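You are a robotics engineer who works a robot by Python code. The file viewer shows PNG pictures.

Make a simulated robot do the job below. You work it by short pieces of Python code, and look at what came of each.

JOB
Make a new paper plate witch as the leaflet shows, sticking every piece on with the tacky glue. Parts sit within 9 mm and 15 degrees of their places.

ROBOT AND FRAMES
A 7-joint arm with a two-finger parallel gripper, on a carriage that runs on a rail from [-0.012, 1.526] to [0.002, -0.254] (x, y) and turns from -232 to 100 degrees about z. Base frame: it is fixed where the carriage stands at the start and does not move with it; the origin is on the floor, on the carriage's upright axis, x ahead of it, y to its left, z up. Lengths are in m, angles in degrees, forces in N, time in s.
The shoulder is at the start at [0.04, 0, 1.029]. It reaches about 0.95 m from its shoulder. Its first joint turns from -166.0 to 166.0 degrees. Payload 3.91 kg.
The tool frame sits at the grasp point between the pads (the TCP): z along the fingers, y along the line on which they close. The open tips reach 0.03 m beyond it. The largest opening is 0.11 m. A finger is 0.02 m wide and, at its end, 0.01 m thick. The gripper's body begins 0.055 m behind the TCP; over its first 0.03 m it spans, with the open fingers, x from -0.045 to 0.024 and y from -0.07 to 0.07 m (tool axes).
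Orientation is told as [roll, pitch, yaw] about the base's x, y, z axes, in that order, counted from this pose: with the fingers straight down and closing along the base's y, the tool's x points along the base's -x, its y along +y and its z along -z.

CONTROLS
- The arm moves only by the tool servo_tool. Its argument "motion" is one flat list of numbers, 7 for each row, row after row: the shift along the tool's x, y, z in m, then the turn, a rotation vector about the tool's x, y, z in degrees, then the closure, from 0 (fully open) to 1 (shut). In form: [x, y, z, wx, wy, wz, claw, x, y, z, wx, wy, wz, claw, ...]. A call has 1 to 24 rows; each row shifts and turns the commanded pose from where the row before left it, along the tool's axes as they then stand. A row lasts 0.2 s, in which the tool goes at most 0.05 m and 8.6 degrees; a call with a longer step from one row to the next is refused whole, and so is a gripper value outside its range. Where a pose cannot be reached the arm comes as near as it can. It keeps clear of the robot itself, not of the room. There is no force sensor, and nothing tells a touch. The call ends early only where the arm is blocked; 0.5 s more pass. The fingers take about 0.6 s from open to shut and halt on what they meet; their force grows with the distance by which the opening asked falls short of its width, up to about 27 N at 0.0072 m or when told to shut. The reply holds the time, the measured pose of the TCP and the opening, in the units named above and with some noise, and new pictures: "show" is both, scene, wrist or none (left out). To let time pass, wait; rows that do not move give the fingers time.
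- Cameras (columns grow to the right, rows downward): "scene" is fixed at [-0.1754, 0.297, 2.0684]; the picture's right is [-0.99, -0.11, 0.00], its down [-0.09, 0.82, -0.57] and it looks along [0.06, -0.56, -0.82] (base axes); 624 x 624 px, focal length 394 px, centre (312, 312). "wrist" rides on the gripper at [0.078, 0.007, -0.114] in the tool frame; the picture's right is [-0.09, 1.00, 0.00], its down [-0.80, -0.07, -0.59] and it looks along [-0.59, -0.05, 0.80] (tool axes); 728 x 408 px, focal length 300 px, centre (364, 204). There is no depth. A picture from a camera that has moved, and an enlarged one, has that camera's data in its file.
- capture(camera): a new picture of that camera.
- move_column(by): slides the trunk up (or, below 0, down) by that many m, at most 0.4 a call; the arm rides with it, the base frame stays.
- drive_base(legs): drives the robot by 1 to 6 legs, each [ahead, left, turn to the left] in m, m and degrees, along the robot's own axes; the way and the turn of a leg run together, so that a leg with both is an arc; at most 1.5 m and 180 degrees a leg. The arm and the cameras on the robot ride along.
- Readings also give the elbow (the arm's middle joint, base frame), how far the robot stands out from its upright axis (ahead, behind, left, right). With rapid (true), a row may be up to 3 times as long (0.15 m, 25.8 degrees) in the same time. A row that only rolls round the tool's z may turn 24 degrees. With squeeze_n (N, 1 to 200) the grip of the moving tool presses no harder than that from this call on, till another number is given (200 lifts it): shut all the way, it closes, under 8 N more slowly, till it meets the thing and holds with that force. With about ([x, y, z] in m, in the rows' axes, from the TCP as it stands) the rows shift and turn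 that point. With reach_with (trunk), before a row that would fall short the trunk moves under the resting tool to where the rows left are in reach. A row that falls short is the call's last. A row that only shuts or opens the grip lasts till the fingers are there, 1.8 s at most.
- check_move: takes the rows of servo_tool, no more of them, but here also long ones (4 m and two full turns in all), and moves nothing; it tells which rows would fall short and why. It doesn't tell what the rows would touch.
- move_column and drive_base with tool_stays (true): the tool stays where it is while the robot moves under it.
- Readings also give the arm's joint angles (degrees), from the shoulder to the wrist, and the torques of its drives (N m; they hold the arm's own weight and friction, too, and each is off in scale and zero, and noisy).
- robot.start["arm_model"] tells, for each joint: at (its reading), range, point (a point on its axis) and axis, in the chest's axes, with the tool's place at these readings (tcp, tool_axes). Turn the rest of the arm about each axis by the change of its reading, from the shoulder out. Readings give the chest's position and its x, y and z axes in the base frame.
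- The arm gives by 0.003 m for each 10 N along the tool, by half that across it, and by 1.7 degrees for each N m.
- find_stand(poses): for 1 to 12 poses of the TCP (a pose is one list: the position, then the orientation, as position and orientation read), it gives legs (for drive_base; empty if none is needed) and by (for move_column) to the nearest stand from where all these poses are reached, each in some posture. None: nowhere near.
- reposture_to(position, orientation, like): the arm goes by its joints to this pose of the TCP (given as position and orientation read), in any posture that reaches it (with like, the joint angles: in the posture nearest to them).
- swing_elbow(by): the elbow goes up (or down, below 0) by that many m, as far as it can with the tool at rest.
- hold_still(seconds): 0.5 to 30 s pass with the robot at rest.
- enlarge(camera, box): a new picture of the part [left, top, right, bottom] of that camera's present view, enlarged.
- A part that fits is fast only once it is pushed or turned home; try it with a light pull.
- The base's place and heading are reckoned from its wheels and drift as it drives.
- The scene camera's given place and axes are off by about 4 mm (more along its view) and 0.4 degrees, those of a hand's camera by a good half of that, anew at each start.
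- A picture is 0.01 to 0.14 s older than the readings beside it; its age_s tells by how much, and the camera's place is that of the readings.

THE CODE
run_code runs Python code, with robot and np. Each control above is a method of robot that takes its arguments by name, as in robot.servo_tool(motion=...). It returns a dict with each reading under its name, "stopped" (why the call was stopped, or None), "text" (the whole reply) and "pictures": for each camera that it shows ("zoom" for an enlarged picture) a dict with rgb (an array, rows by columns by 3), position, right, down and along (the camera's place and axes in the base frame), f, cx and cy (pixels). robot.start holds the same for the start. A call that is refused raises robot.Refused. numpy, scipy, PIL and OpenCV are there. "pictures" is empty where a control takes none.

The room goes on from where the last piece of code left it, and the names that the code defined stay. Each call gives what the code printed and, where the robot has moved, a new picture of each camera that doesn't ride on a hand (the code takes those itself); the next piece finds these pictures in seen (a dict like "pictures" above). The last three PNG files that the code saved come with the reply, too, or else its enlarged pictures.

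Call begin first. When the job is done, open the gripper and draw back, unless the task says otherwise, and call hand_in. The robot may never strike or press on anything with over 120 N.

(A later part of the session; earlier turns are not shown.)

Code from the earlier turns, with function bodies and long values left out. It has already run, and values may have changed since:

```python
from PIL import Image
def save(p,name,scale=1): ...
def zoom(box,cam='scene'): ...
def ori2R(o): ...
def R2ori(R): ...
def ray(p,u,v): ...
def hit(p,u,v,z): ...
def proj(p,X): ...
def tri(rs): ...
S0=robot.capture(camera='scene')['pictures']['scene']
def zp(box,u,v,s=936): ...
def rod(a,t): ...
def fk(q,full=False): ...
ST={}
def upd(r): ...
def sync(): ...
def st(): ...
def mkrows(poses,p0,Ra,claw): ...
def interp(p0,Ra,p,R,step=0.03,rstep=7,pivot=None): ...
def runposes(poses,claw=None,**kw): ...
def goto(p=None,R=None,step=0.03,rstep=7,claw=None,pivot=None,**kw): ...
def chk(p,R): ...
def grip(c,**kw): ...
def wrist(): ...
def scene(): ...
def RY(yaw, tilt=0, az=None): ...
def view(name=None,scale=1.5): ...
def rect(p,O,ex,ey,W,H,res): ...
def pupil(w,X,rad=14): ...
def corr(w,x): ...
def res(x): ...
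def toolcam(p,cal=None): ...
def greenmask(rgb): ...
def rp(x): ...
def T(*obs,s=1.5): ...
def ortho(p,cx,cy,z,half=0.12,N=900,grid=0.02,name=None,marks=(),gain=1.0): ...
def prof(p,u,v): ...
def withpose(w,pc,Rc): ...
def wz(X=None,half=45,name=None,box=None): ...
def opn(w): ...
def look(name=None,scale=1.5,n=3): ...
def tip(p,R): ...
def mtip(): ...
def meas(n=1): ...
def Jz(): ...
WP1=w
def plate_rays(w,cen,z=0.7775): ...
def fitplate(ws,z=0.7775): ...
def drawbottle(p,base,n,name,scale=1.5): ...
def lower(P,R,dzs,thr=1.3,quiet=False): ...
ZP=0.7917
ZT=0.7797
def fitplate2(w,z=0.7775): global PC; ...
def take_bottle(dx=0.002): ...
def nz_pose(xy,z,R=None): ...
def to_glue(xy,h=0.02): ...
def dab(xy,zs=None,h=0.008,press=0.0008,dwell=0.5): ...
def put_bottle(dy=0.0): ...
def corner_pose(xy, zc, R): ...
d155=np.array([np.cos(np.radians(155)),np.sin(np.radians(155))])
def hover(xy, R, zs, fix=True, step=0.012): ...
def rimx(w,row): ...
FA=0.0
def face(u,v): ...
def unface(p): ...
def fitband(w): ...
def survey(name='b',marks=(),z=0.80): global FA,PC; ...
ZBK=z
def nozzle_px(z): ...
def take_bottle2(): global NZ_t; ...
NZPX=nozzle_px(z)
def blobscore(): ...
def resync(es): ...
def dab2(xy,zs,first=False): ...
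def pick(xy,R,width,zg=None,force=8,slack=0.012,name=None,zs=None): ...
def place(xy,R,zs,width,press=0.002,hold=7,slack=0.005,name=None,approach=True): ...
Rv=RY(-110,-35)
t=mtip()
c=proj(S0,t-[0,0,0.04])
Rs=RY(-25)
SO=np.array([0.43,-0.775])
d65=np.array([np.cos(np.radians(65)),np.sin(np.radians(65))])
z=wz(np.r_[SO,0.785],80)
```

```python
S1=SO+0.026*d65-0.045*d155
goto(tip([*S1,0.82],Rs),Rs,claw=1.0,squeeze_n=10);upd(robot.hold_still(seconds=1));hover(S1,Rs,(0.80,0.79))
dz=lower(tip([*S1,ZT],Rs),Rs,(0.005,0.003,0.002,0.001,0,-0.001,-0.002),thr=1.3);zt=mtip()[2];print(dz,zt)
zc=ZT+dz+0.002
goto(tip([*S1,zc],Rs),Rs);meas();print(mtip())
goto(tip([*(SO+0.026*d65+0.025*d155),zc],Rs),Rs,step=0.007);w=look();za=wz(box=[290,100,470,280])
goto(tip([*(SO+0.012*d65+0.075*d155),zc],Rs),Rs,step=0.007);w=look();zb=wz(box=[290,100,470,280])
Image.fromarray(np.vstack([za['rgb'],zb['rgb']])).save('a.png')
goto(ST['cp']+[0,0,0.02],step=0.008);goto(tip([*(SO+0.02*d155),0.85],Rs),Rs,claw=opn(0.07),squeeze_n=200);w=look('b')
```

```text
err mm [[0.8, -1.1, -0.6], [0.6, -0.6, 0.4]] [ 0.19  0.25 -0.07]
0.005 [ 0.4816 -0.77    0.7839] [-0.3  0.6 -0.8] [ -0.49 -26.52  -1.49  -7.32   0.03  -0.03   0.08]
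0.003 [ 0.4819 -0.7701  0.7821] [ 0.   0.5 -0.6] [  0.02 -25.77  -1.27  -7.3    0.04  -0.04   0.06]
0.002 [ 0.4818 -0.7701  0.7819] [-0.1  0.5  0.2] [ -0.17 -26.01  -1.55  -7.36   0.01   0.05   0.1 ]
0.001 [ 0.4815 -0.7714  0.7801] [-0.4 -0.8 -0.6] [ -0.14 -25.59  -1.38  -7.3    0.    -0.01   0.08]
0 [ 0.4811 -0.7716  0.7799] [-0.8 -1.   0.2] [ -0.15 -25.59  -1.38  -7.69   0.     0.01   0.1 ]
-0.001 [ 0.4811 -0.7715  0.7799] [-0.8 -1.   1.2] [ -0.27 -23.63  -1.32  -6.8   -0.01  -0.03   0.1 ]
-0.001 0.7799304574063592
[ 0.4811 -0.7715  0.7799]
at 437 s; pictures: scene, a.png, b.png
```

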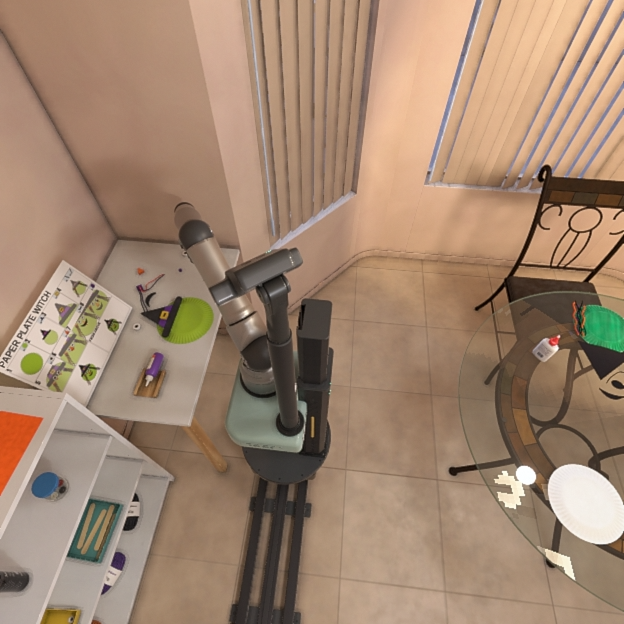

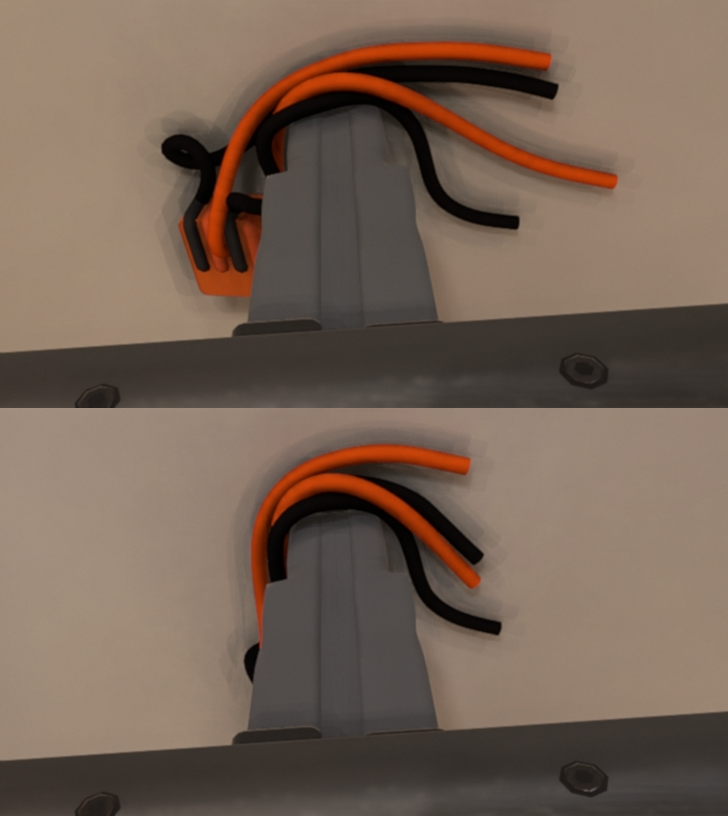

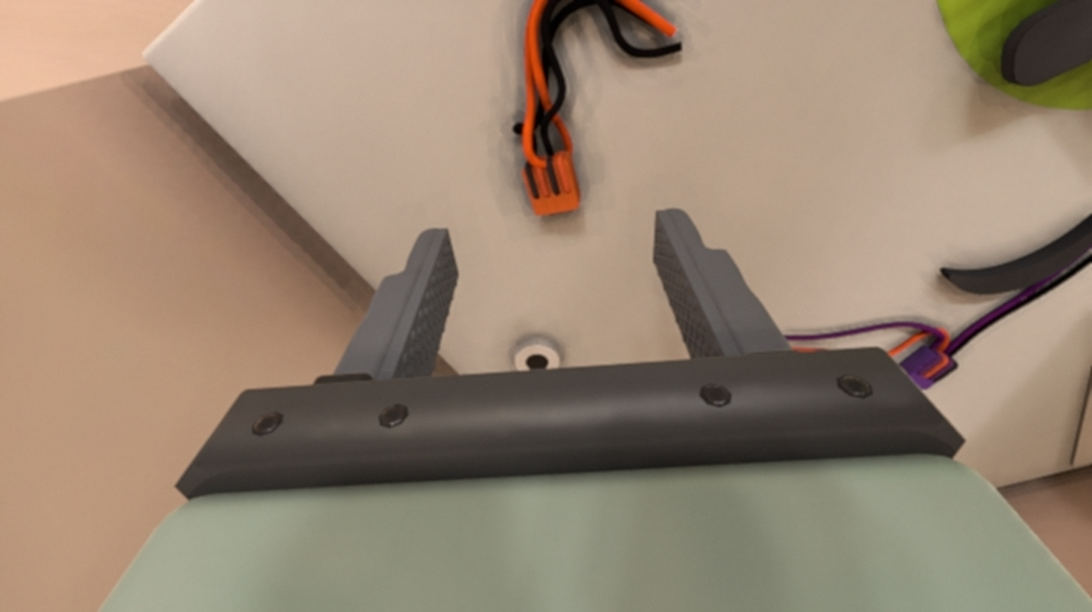

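```python
ZT=0.7799
c=hit(w,552/1.5,190/1.5,0.789);print(c)
goto(tip([*c[:2],0.82],Rs),Rs,claw=opn(0.06));w=look();z=wz(np.r_[c[:2],0.787],40);ortho(z,*c[:2],0.7895,0.03,grid=0.005,name='a',gain=1.3);ZO=z
cp=hit(ZBK if False else WP1,897/1.5,293/1.5,0.789);print(cp)
Rp_=RY(-65)
print(chk(tip([*cp[:2],0.783],Rp_),Rp_))
goto([0.55,-0.70,0.88],RY(-45));goto(tip([*cp[:2],0.82],Rp_),Rp_);st();w=look('b');z=wz(np.r_[cp[:2],0.787],50);ortho(z,*cp[:2],0.7895,0.04,grid=0.005,name='c',gain=1.5);ZPu=z
```

```text
[ 0.4147 -0.7701  0.789 ]
[ 0.637  -0.6191  0.789 ]
every row is in reach
t 441.5 p [ 0.6373 -0.6187  0.8496] ori [  0.3  -0.1 -65.2] open 0.0596 q [ 23.   63.  -19.   53.7  18.7  65.4  25.4] err [ 0.3  0.4 -0.4] 0.37
at 441 s; pictures: scene, a.png, b.png, c.png
```

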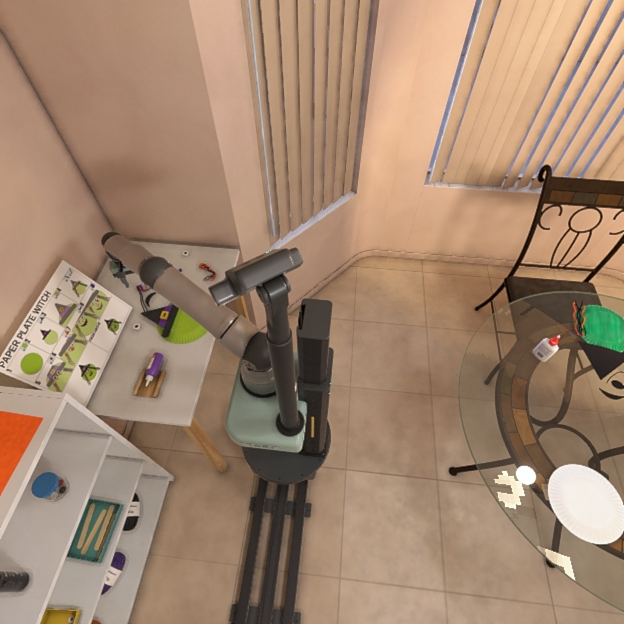

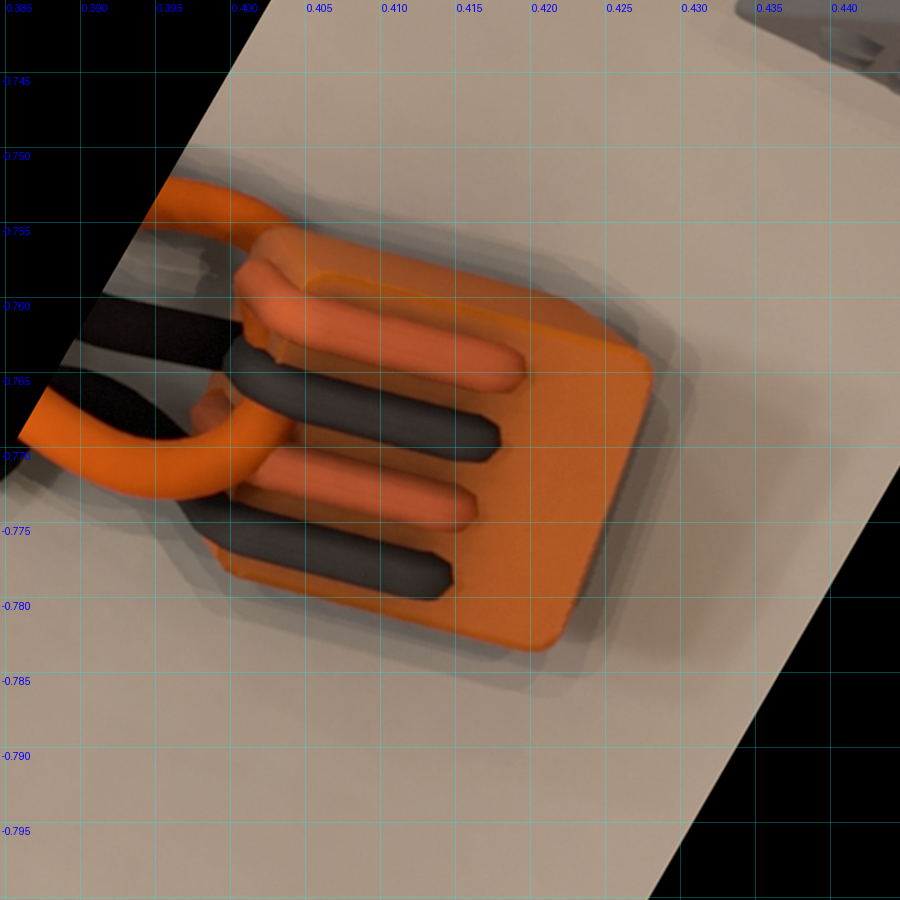

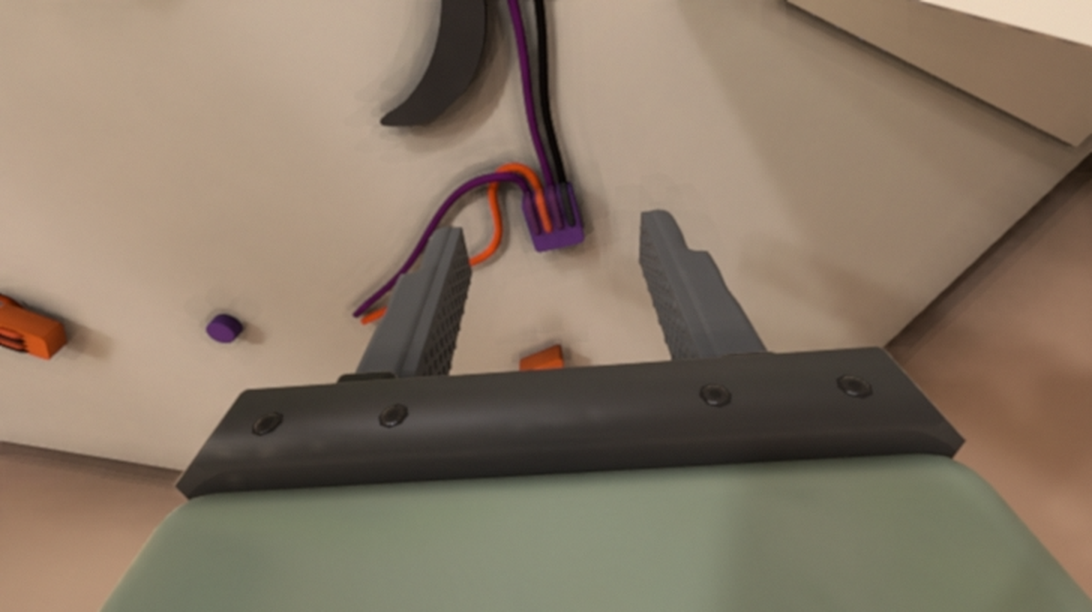

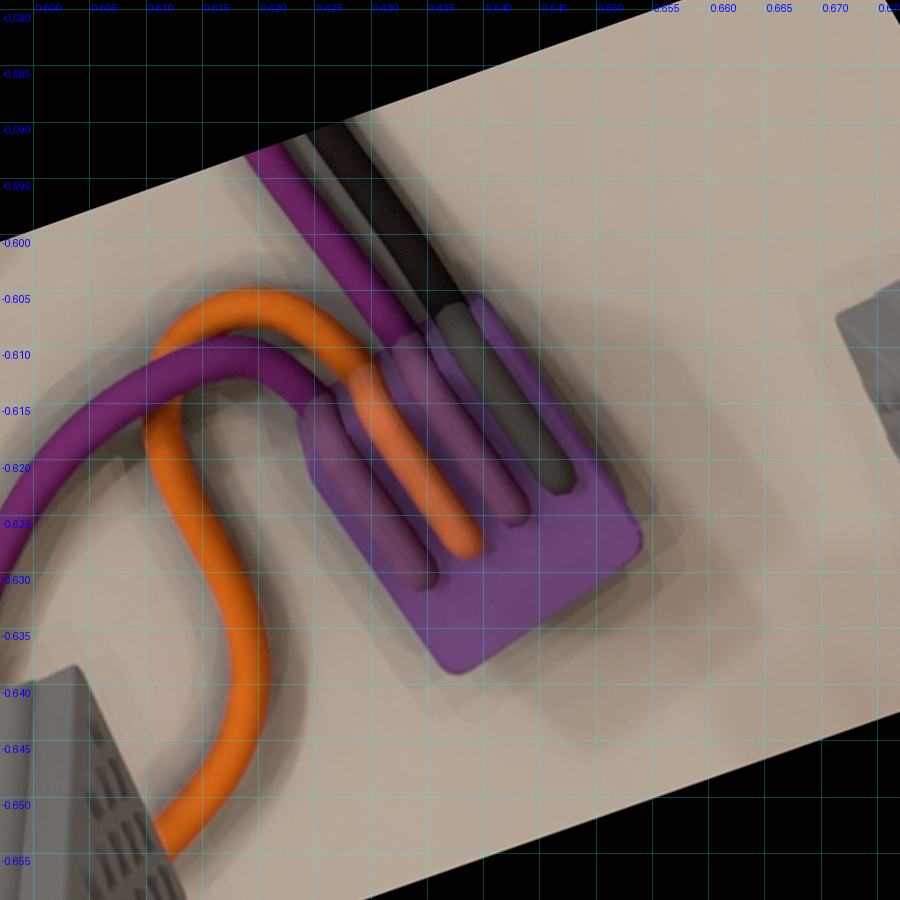

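```python
HP=np.array([0.6395,-0.6245]);HPa=-56.0
HO=np.array([0.4135,-0.7708]);HOa=-15.0
goto([0.55,-0.70,0.88],RY(-60))
Rv=RY(-75,40)
goto(tip([HO[0]-0.003,HO[1]+0.012,0.815],Rv),Rv,step=0.02);st();w=look();z=wz(np.r_[HO+[-0.008,0],0.785],36,'a')
Rv=RY(-10,40)
goto(tip([HO[0]-0.012,HO[1]+0.002,0.815],Rv),Rv,step=0.02);st();w=look();z=wz(np.r_[HO+[-0.008,0],0.785],36,'b')
```

```text
t 445.0 p [ 0.4046 -0.7389  0.837 ] ori [  0.3 -40.2 -75.4] open 0.0596 q [ 24.4  44.9 -28.6 110.6  20.9  -6.3  14.5] err [-0.9  1.3 -1. ] 0.37
t 447.5 p [ 0.3823 -0.7658  0.8369] ori [ -0.1 -40.5  -9.9] open 0.0596 q [107.8  65.8  60.7 101.3 -50.9  19.6 -23.5] err [-0.2 -0.3 -1.1] 0.51
at 448 s; pictures: scene, a.png, b.png
```

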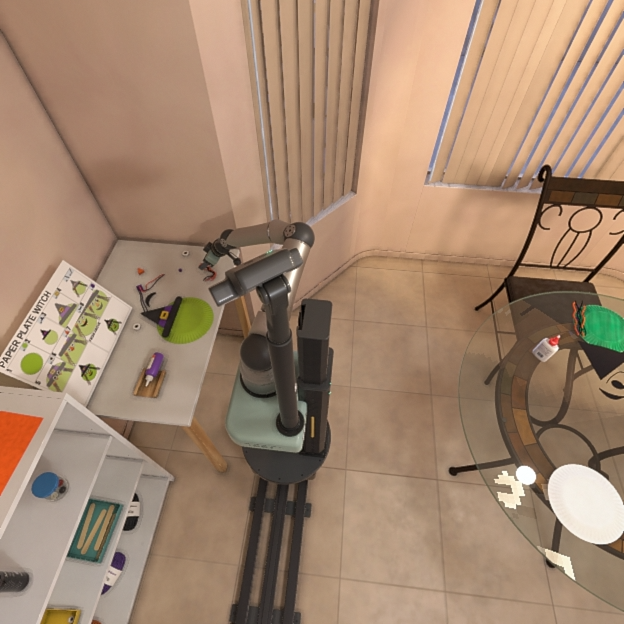

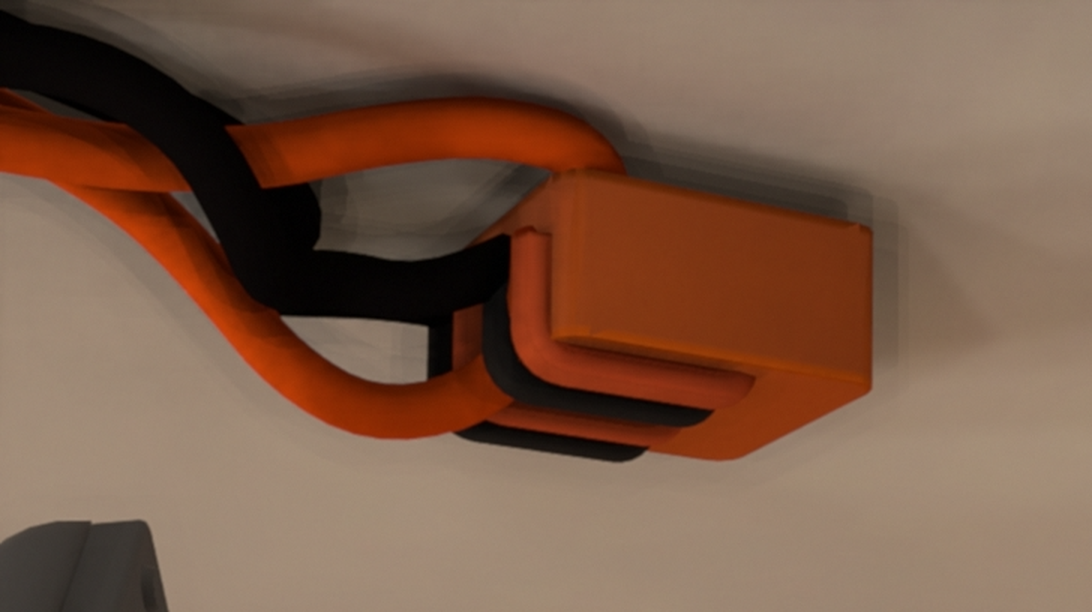

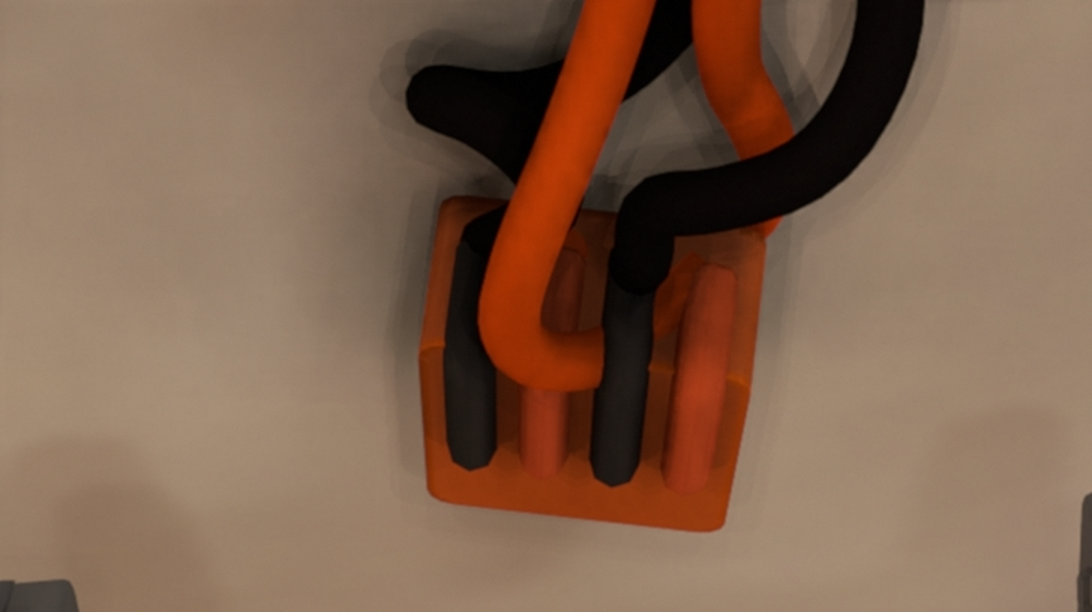

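```python
Rs=RY(HOa)
goto(tip([*HO,0.85],RY(-25,10)),RY(-25,10),rstep=6);st();print(ST['r']['elbow'])
upd(robot.swing_elbow(by=0.1));st();print(ST['r']['elbow'])
goto(tip([*HO,0.83],Rs),Rs,claw=opn(0.034));hover(HO,Rs,(0.81,0.80))
goto(tip([*HO,ZT+0.0052],Rs),Rs,step=0.006);grip(1.0,squeeze_n=12);upd(robot.hold_still(seconds=0.5));look();za=wz(box=[320,100,410,190]);print(ST['open'],mtip(),ST['tau'])
goto(ST['cp']+[0,0,0.02],step=0.008);look();zb=wz(box=[320,100,410,190]);print(ST['open'])
Image.fromarray(np.vstack([za['rgb'],zb['rgb']])).save('a.png')
```

```text
t 449.3 p [ 0.4085 -0.7677  0.879 ] ori [ -0.2 -10.3 -24.9] open 0.0596 q [ 85.7  54.4  48.6  84.7 -43.8  50.9  -2.4] err [-0.3  0.9 -0.5] 0.36
[0.0946, -0.5798, 1.2332]
t 450.9 p [ 0.4084 -0.7679  0.8791] ori [ -0.2 -10.4 -24.9] open 0.0596 q [ 61.7  44.3   8.5  84.8  -1.1  42.2 -30.4] err [-0.4  0.7 -0.4] 0.45
[0.1843, -0.5131, 1.2759]
err mm [[-0.6, -0.1, -0.7], [-1.4, 0.3, -0.6]] [-0.03 -0.08 -0.14]
0.022 [ 0.4137 -0.7711  0.785 ] [ -0.25 -24.44   0.86  -7.28  -0.03   0.07   0.11]
0.022
at 457 s; pictures: scene, a.png
```

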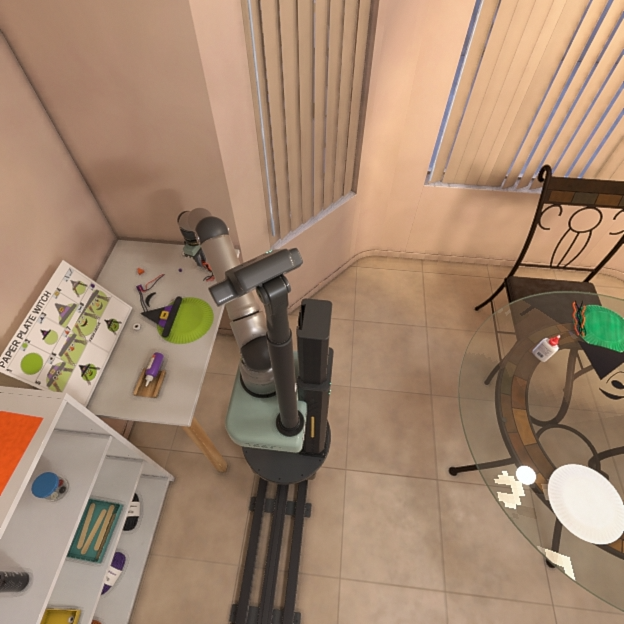

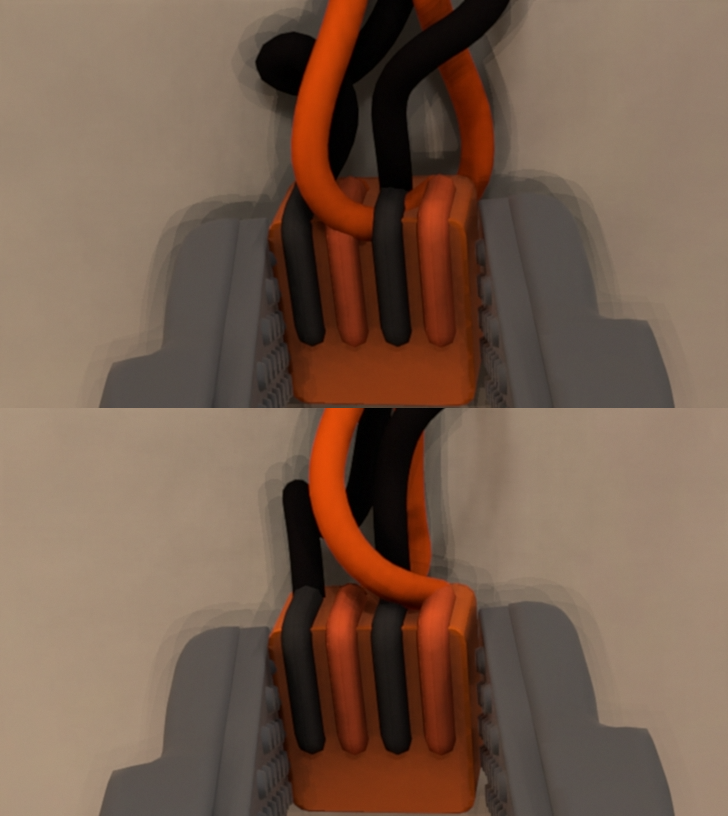

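```python
Rs=RY(-25);Rt=RY(-50,70)
goto(tip([0.42,-0.75,0.93],Rs),Rs,step=0.02);goto(tip([0.46,-0.73,0.99],Rt),Rt,rstep=7);st();look();za=wz(box=[310,70,420,180])
b=ST['cp'].copy()
runposes([(b+[0,0,s*0.02],Rt) for s in (1,-1,1,-1,1,-1,0)]);upd(robot.hold_still(seconds=1));look();zb=wz(box=[310,70,420,180]);print(ST['open'])
Image.fromarray(np.vstack([za['rgb'],zb['rgb']])).save('a.png')
t=mtip();c=proj(S0,t-[0,0,0.03]);save(zoom([int(c[0]-25),int(c[1]-25),int(c[0]+25),int(c[1]+25)]),'c.png',1.2)
```

```text
t 461.4 p [ 0.4412 -0.7086  1.0009] ori [  0.3 -70.2 -50.3] open 0.0219 q [ 67.   26.1  22.2 124.7   9.5 -40.3 -15.1] err [-0.7 -0.2  0.6] 0.23
0.0219
at 465 s; pictures: scene, a.png, c.png
```

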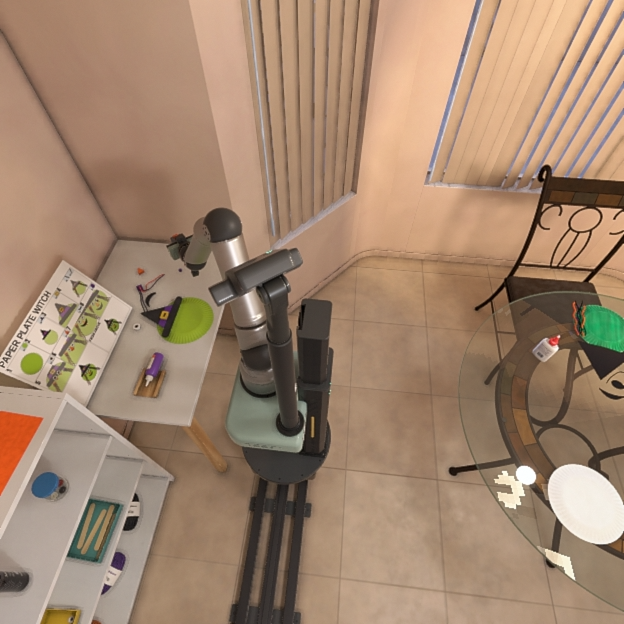

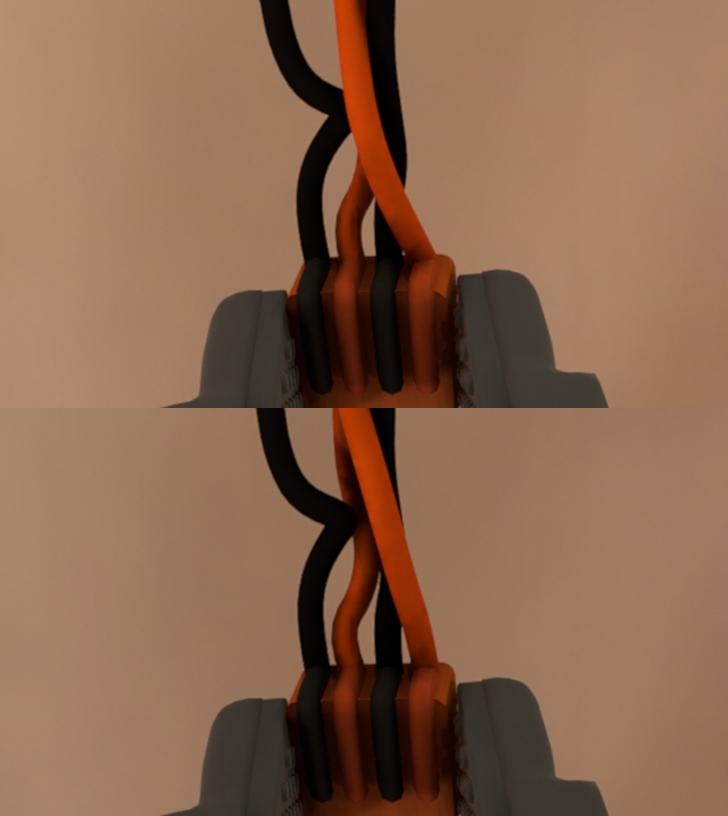

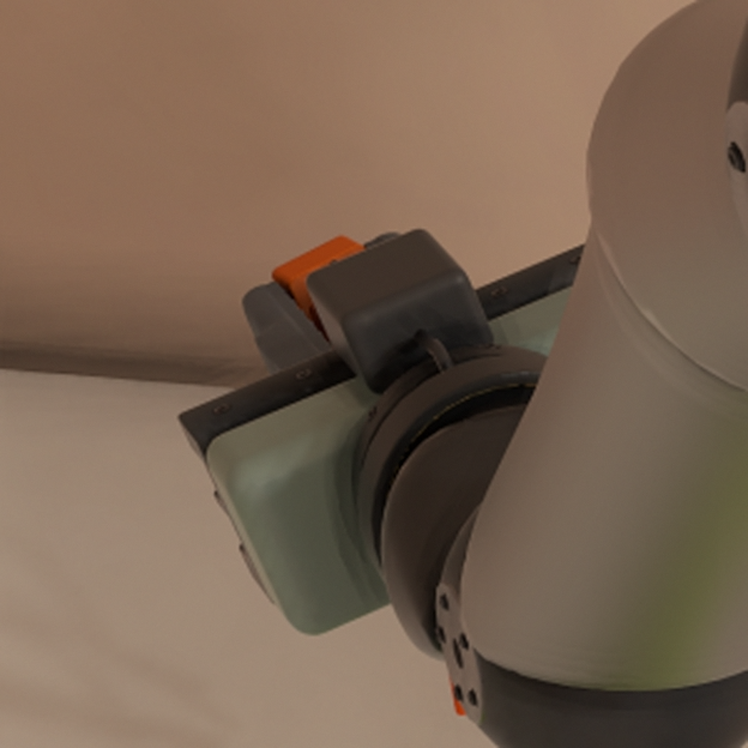

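```python
SO=np.array([0.44,-0.77])
def trail(xy,az,zend,d0=0.10,z0=0.915,tilt=15):
    d=np.array([np.cos(np.radians(az)),np.sin(np.radians(az))]);R=RY(az);Rt=RY(az,tilt)
    goto(tip([*(xy-d0*d),z0+0.015],Rt),Rt,rstep=6,step=0.02);upd(robot.hold_still(seconds=1.0))
    goto(tip([*(xy-0.85*d0*d),z0-0.03],Rt),Rt,step=0.012)
    goto(tip([*(xy-0.02*d),zend+0.012],R),R,step=0.012,rstep=4)
    goto(tip([*xy,zend],R),R,step=0.007)
trail(SO,-25,0.80)
hover(SO,Rs,(0.798,0.792))
dz=lower(tip([*SO,0.785],Rs),Rs,(0.004,0.002,0.0005,-0.001,-0.002,-0.003),thr=1.5)
goto(ST['cp']+[0,0,0.001]);grip(opn(0.032));goto(tip([*SO,0.82],Rs),Rs,step=0.008,claw=opn(0.06));w=look('a');z=wz(np.r_[SO,0.785],45)
ortho(z,*SO,0.7895,0.035,grid=0.005,name='c',gain=1.3)
```

```text
err mm [[-1.0, -0.4, 0.5], [-1.1, -0.1, 0.0]] [-0.25 -0.01  0.  ]
0.004 [ 0.4406 -0.7704  0.788 ] [ 0.4 -0.6 -1. ] [ -0.1  -24.89   3.17  -6.85   0.06  -0.04   0.07]
0.002 [ 0.4412 -0.7693  0.7868] [ 1.   0.6 -0.2] [ -0.2  -24.37   2.38  -6.9   -0.06   0.05   0.13]
0.0005 [ 0.4411 -0.7688  0.7863] [0.9 1.  0.8] [  0.05 -24.66   2.56  -6.67  -0.02  -0.04   0.06]
-0.001 [ 0.4403 -0.7693  0.7842] [0.  0.5 0.2] [ -0.66 -22.71   2.24  -6.5   -0.07  -0.12   0.14]
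at 479 s; pictures: scene, a.png, c.png
```

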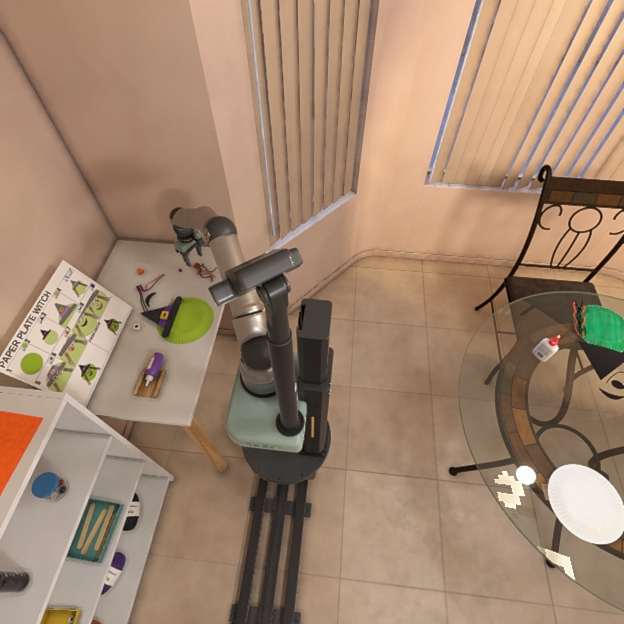

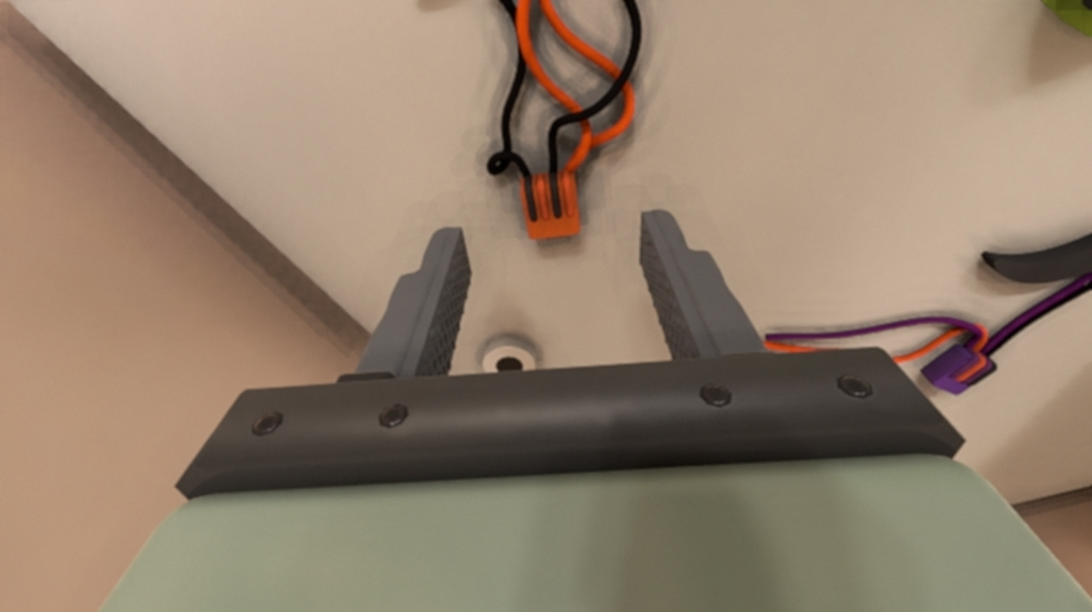

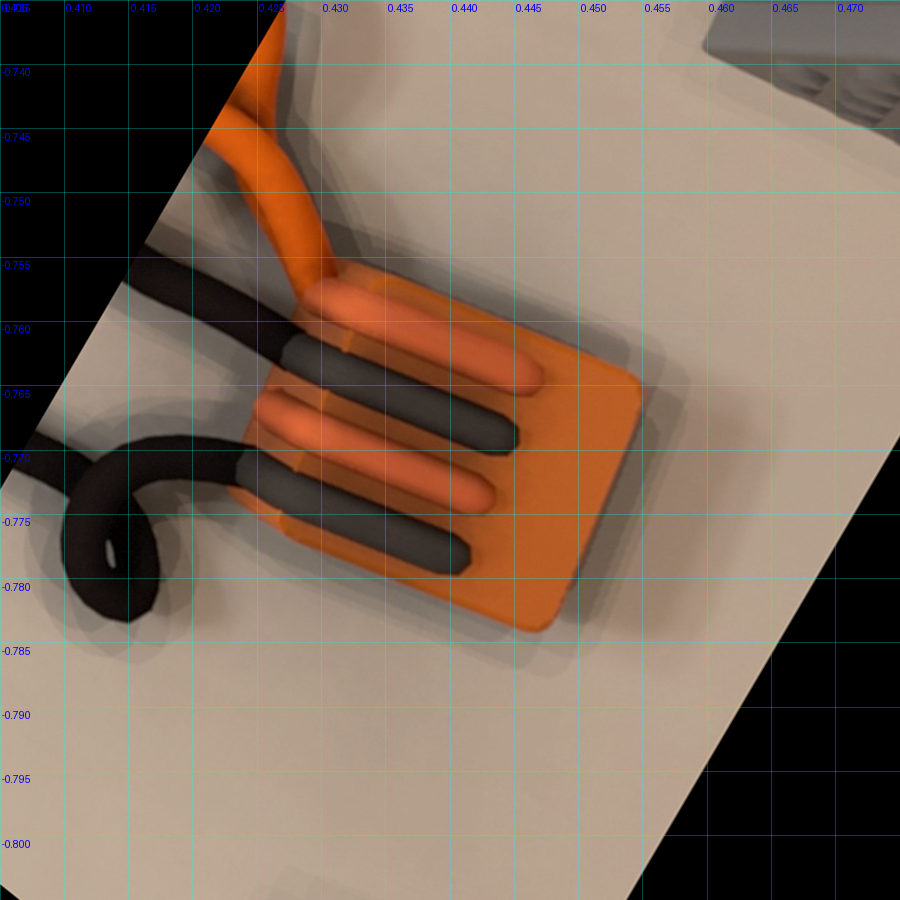

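```python
HO=np.array([0.4409,-0.7705]);HOa=-22.0
goto([0.44,-0.66,0.92],RY(-50));w=survey(None)
def glue(pts,zs=None,name='a'):
    global NZPX
    z=take_bottle2();NZPX=nozzle_px(z);zs=ZP if zs is None else zs
    to_glue(face(*pts[0]),0.028);ims=[]
    for uv in pts: ims.append(dab2(face(*uv),zs)['rgb'][:230,180:540])
    goto(ST['cp']+[0,0,0.012],step=0.012)
    w=put_bottle()
    top=np.hstack(ims+[np.zeros((230,360,3),np.uint8)]*(3-len(ims))) if len(ims)<3 else np.hstack(ims[:3])
    Image.fromarray(np.vstack([top,np.pad(w['rgb'],((0,0),(0,1080-728),(0,0)))])).save(name+'.png')
LH=np.array([-0.057,0.015]);ax=np.array([np.sin(np.radians(25)),np.cos(np.radians(25))])
pts=[tuple(LH+0.005*ax+[0.001,0]),tuple(LH-0.005*ax+[0.001,0])]
glue(pts);w=survey('b',z=0.7915,marks=pts)
```

```text
plate (array([ 0.4088, -0.4959,  0.11  ]), 61, np.float64(9e-05)) FA -0.06 band top v 0.0908 15
nozzle px 353.9 99.0 [ 0.0611 -0.0005  0.0842] [ 0.4515 -0.1991  0.8064] open 0.0371
dab [-0.0539  0.0195] t 496.6 [0.5 0.  1.2] [(0.003, 1414, np.float64(-0.2), np.float64(0.2))]
dab [-0.0581  0.0105] t 499.2 [-0.8 -0.  -0.1] [(0.003, 1204, np.float64(0.2), np.float64(-0.0))]
plate (array([ 0.4083, -0.4961,  0.1097]), 61, np.float64(0.00011)) FA -0.09 band top v 0.0906 15
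at 510 s; pictures: scene, a.png, b.png
```

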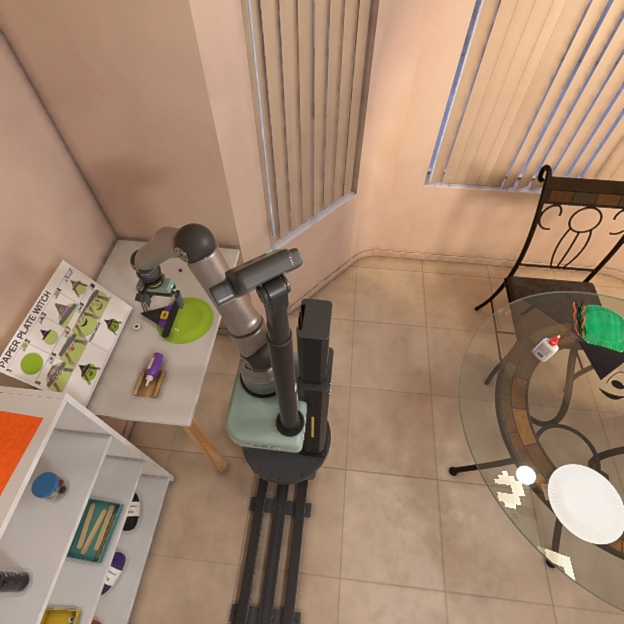

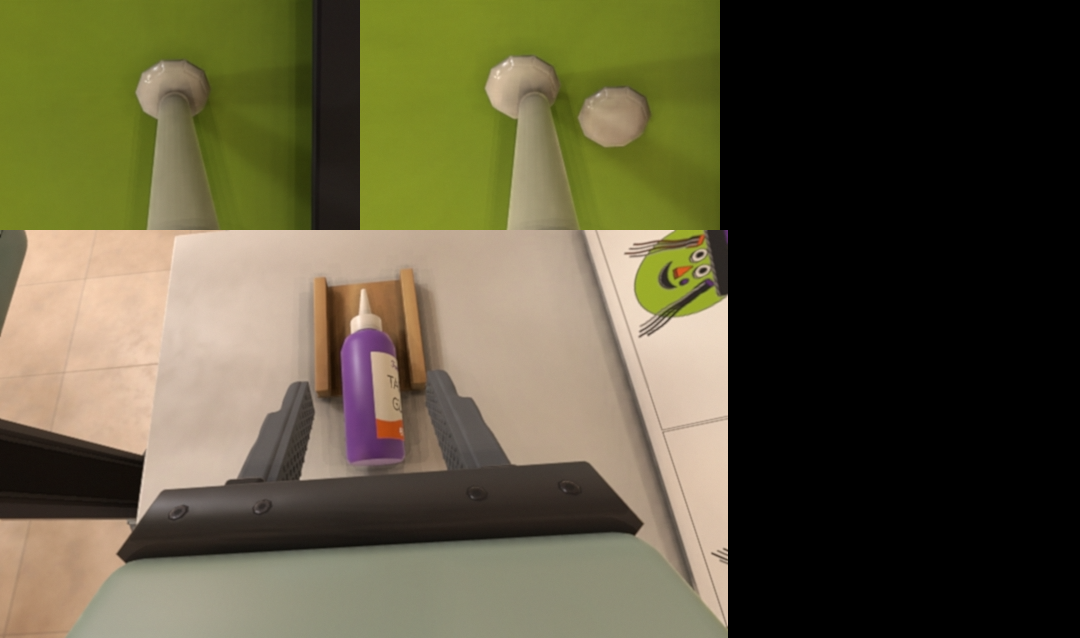

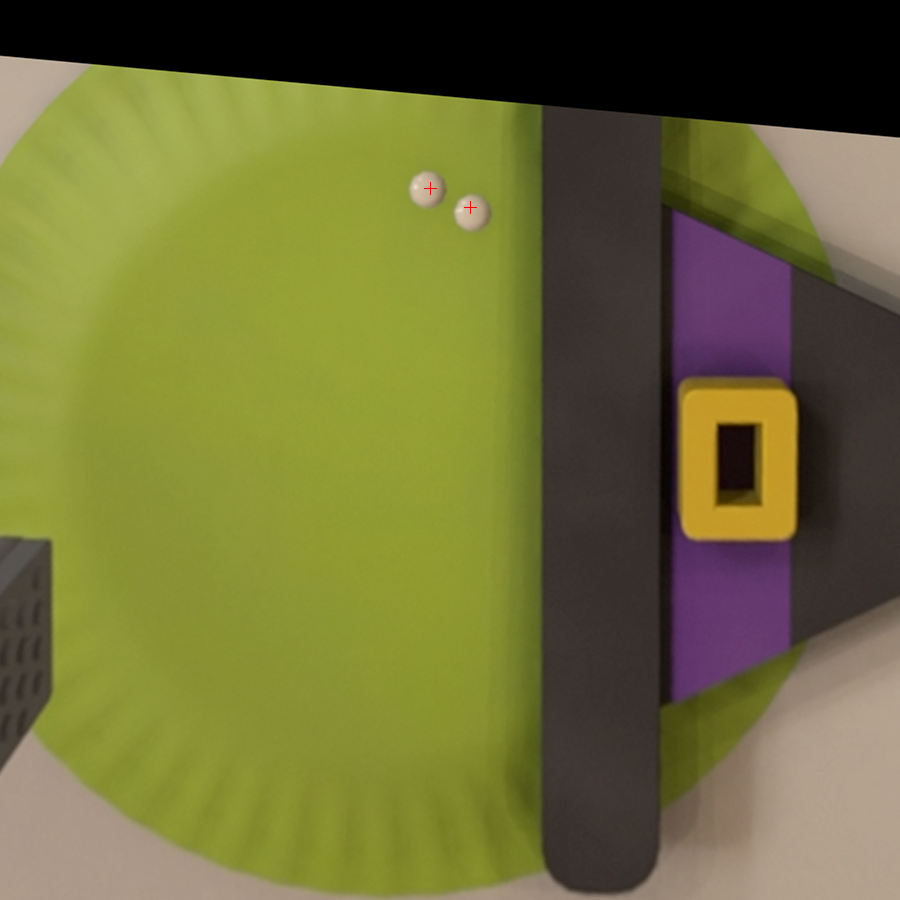

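```python
def dirv(a): return np.array([np.cos(np.radians(a)),np.sin(np.radians(a))])
PC=np.array([0.4086,-0.4958])
goto([0.44,-0.68,0.90],RY(-45),rstep=8)
zb=pick(HO-0.0015*dirv(HOa),RY(HOa),0.021,zg=ZT+0.005,force=12,name='a')
goto(tip([0.41,-0.755,0.93],RY(-25,10)),RY(-25,10),step=0.025)
TL=face(*LH)-0.0015*dirv(FA-25)
trail(TL,FA-25,0.812,d0=0.11,z0=0.92,tilt=20);look('b');st();z=wz(box=[310,90,420,200],name='c')
```

```text
err mm [[1.7, 0.8, -2.1], [0.9, 1.2, -2.4]] [ 0.11 -0.37  0.12]
grasp [ 0.4393 -0.7704  0.7854] open 0.0211 t 517.5
open 0.0211
STOP None t: 524.3
position: [0.3221, -0.4136, 0.9653]
orientation: [0.4, -19.0, -25.0]
opening: 0.0211
joint angles: [72.9, -8.6, 39.8, 146.6, 21.8, 22.7, -26.4]
joint torques: [-0.59, -3.38, -1.03, -6.76, 0.1, -0.19, 0.07]
elbow: [0.0574, -0.2237, 1.4099]
out of reach, approached as far as the arm can: row 18 (row 18: joint 4 at its end (1 is at the shoulder); short by 0.008 m and 0.0 degrees)
joints allow a turn about the tool's z of: [250.0, -160.0]
trunk travel left (down, up): [-0.474, 0.116]
robot x, y, heading: [0.0035, -0.2574, 0.1]
stands out: [0.348, 0.209, 1.995, 0.21]
chest position: [0.0017, -0.2578, 1.0284]
chest axes: [[1.0, 0.0, 0.0], [0.0, 1.0, 0.0001], [0.0, -0.0001, 1.0]]
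Traceback (most recent call last):
  File "code82", line 8, in <module>
    trail(TL,FA-25,0.812,d0=0.11,z0=0.92,tilt=20);look('b');st();z=wz(box=[310,90,420,200],name='c')
    ~~~~~^^^^^^^^^^^^^^^^^^^^^^^^^^^^^^^^^^^^^^^^
  File "code80", line 5, in trail
    goto(tip([*(xy-d0*d),z0+0.015],Rt),Rt,rstep=6,step=0.02);upd(robot.hold_still(seconds=1.0))
    ~~~~^^^^^^^^^^^^^^^^^^^^^^^^^^^^^^^^^^^^^^^^^^^^^^^^^^^^
  File "code9", line 35, in goto
    return runposes(interp(ST['cp'],ST['cR'],p,R,step,rstep,pivot),claw,**kw)
  File "code9", line 31, in runposes
    print('STOP',r['stopped'],r['text']);sync();raise RuntimeError('stopped')
                                                ^^^^^^^^^^^^^^^^^^^^^^^^^^^^^
RuntimeError: stopped
at 524 s; pictures: scene, a.png
```

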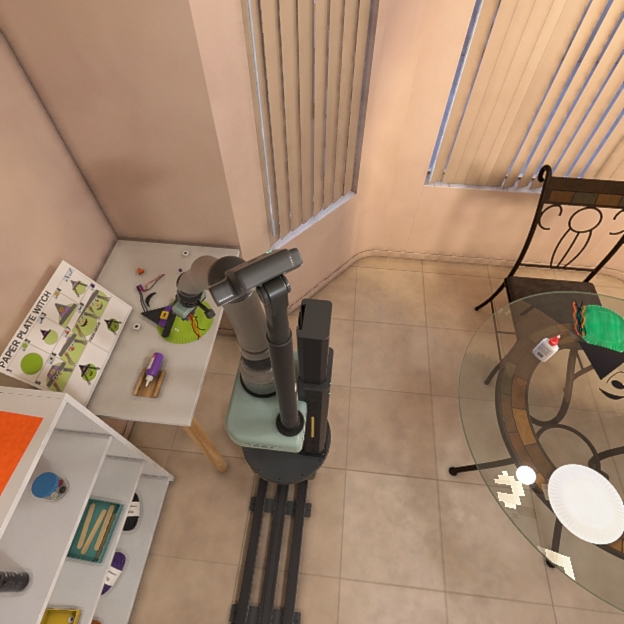

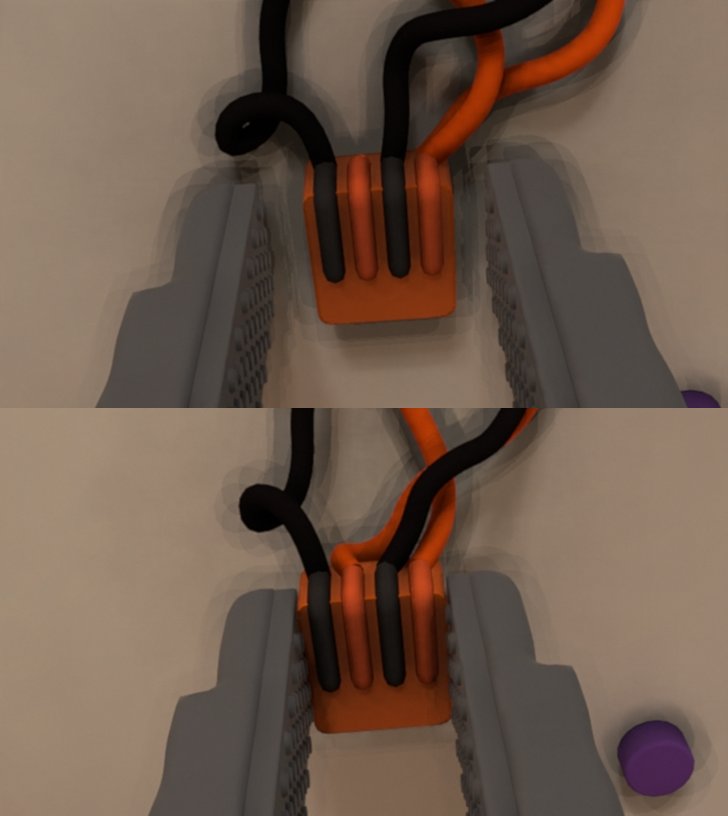

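```python
az=FA-25;d=dirv(az);Rt=RY(az,8);R=RY(az)
goto(tip([*(TL-0.098*d),0.915],Rt),Rt,step=0.015)
goto(tip([*(TL-0.09*d),0.89],Rt),Rt,step=0.012)
goto(tip([*(TL-0.025*d),0.82],R),R,step=0.014,rstep=4)
goto(tip([*TL,0.809],R),R,step=0.008);look('b');st();z=wz(box=[310,90,420,200],name='c')
```

```text
t 531.4 p [ 0.4202 -0.4413  0.8389] ori [ -0.4   0.  -25.3] open 0.0211 q [ 54.1  33.8  34.1 122.8 -35.5  33.3  31.3] err [-2.1 -3.1 -0.1] 0.45
at 531 s; pictures: scene, b.png, c.png
```

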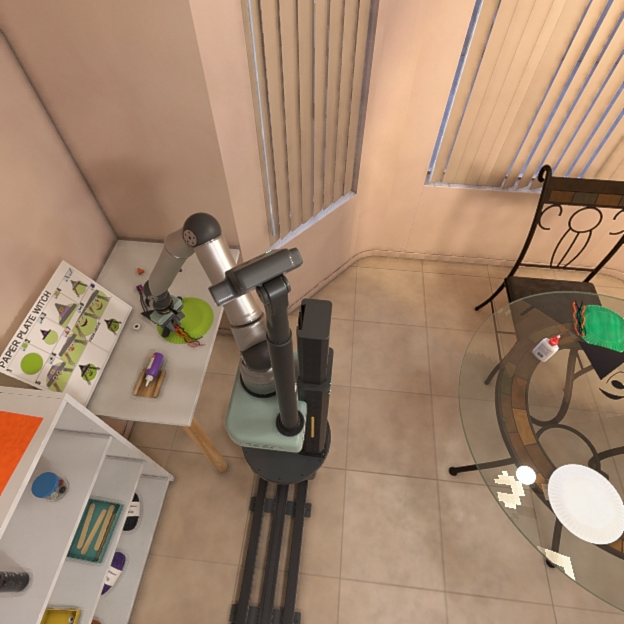

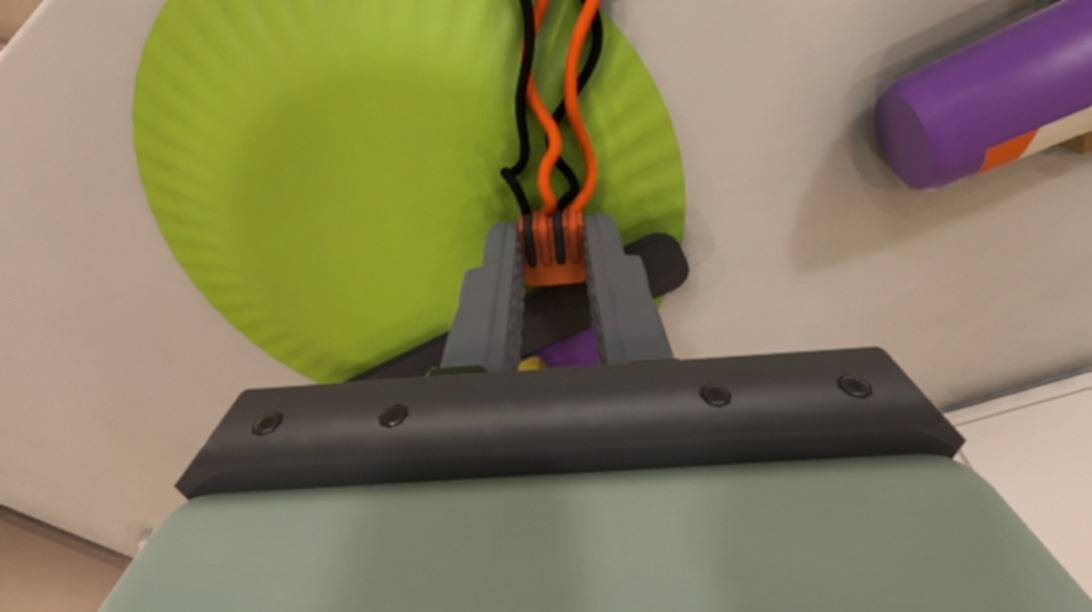

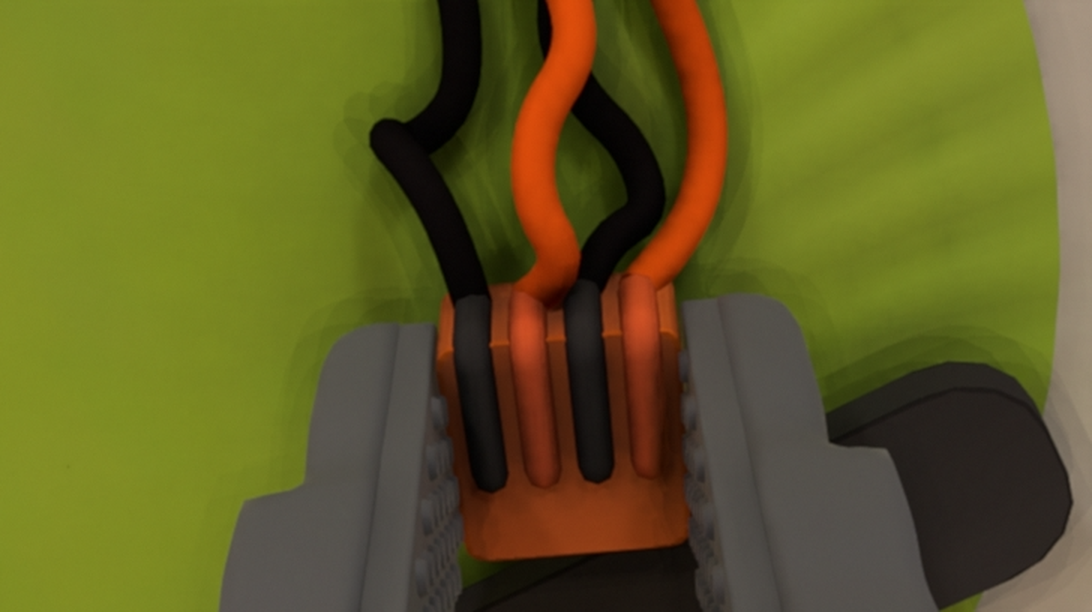

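```python
print(fitplate([ST['w']]))
def place(xy,R,zs,hold=7,slack=0.005,name=None,approach=True,hv=(0.02,0.013),Fmin=4.5):
    zc=zs+(ST['gz']-ZT)
    if approach:
        goto(tip([*(ST['cp']+0.03*ST['cR'][:,2])[:2],max(0.83,ST['cp'][2]-0.03)],ST['cR']),step=0.02)
        goto(tip([*xy,0.83],R),R,rstep=7,step=0.03)
    hover(xy,R,[zc+h for h in hv])
    goto(tip([*xy,zc+0.004],R),R,step=0.005);meas();t0=ST['tau'].copy();print('above',unface(mtip()).round(4),mtip()[2].round(4),'zc',round(zc,4),t0)
    J=Jz()[:,2]
    for dz in (0.0015,0,-0.001,-0.002,-0.003,-0.004,-0.005):
        goto(tip([*xy,zc+dz],R),R,step=0.002);meas();d=(ST['tau']-t0)[1:4];F=-(d@J[1:4])/(J[1:4]@J[1:4])
        print('  ',dz,mtip()[2].round(4),'F',round(F,1),'t',ST['t'])
        if F>Fmin or (F>2.5 and mtip()[2]-(zc+dz)>0.003): break
    upd(robot.hold_still(seconds=hold));look();za=wz(box=[305,95,425,215]);print('pressed',unface(mtip()).round(4),'t',ST['t'])
    goto(tip([*xy,zc+dz+0.0015],R),R);o=ST['open'];grip(opn(o+slack));upd(robot.hold_still(seconds=0.5));print('open',o,ST['open'])
    assert ST['open']>o+slack-0.0015
    goto(tip([*xy,zc+0.012],R),R,step=0.004);goto(tip([*xy,zc+0.03],R),R,step=0.01);look();zb=wz(box=[305,80,425,200])
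    if name: Image.fromarray(np.vstack([za['rgb'],zb['rgb']])).save(name+'.png')
place(TL,R,ZP,name='a',approach=False,hv=(0.011,0.008))
goto(ST['cp']+[0,0,0.04])
def blockoutline(c,a):
    e=np.array([np.sin(np.radians(a)),np.cos(np.radians(a))]);f=np.array([e[1],-e[0]])
    return np.array([np.array(c)+i*0.0118*e+j*0.0105*f for i,j in((1,1),(1,-1),(-1,-1),(-1,1),(1,1))])
w=survey('b',z=0.802,marks=[blockoutline(LH,25)])
```

```text
(array([ 0.4076, -0.4973,  0.1104]), 45, np.float64(0.0001))
err mm [[-1.6, -2.9, 0.8], [-0.9, -2.5, 0.1]] [-0.36  0.08 -0.18]
above [-0.058   0.0139] 0.8002 zc 0.7972 [ -0.4  -16.07   2.88  -4.41  -0.03   0.     0.11]
   0.0015 0.798 F 0.5 t 533.9
   0 0.7966 F -0.7 t 534.5
   -0.001 0.7966 F 3.8 t 534.8
   -0.002 0.7956 F 2.5 t 535.2
   -0.003 0.7964 F 9.0 t 535.5
pressed [-0.0584  0.0141] t 542.5
open 0.0211 0.0262
plate (array([ 0.409 , -0.4961,  0.1096]), 54, np.float64(8e-05)) FA -0.02 band top v 0.0904 15
at 550 s; pictures: scene, a.png, b.png
```

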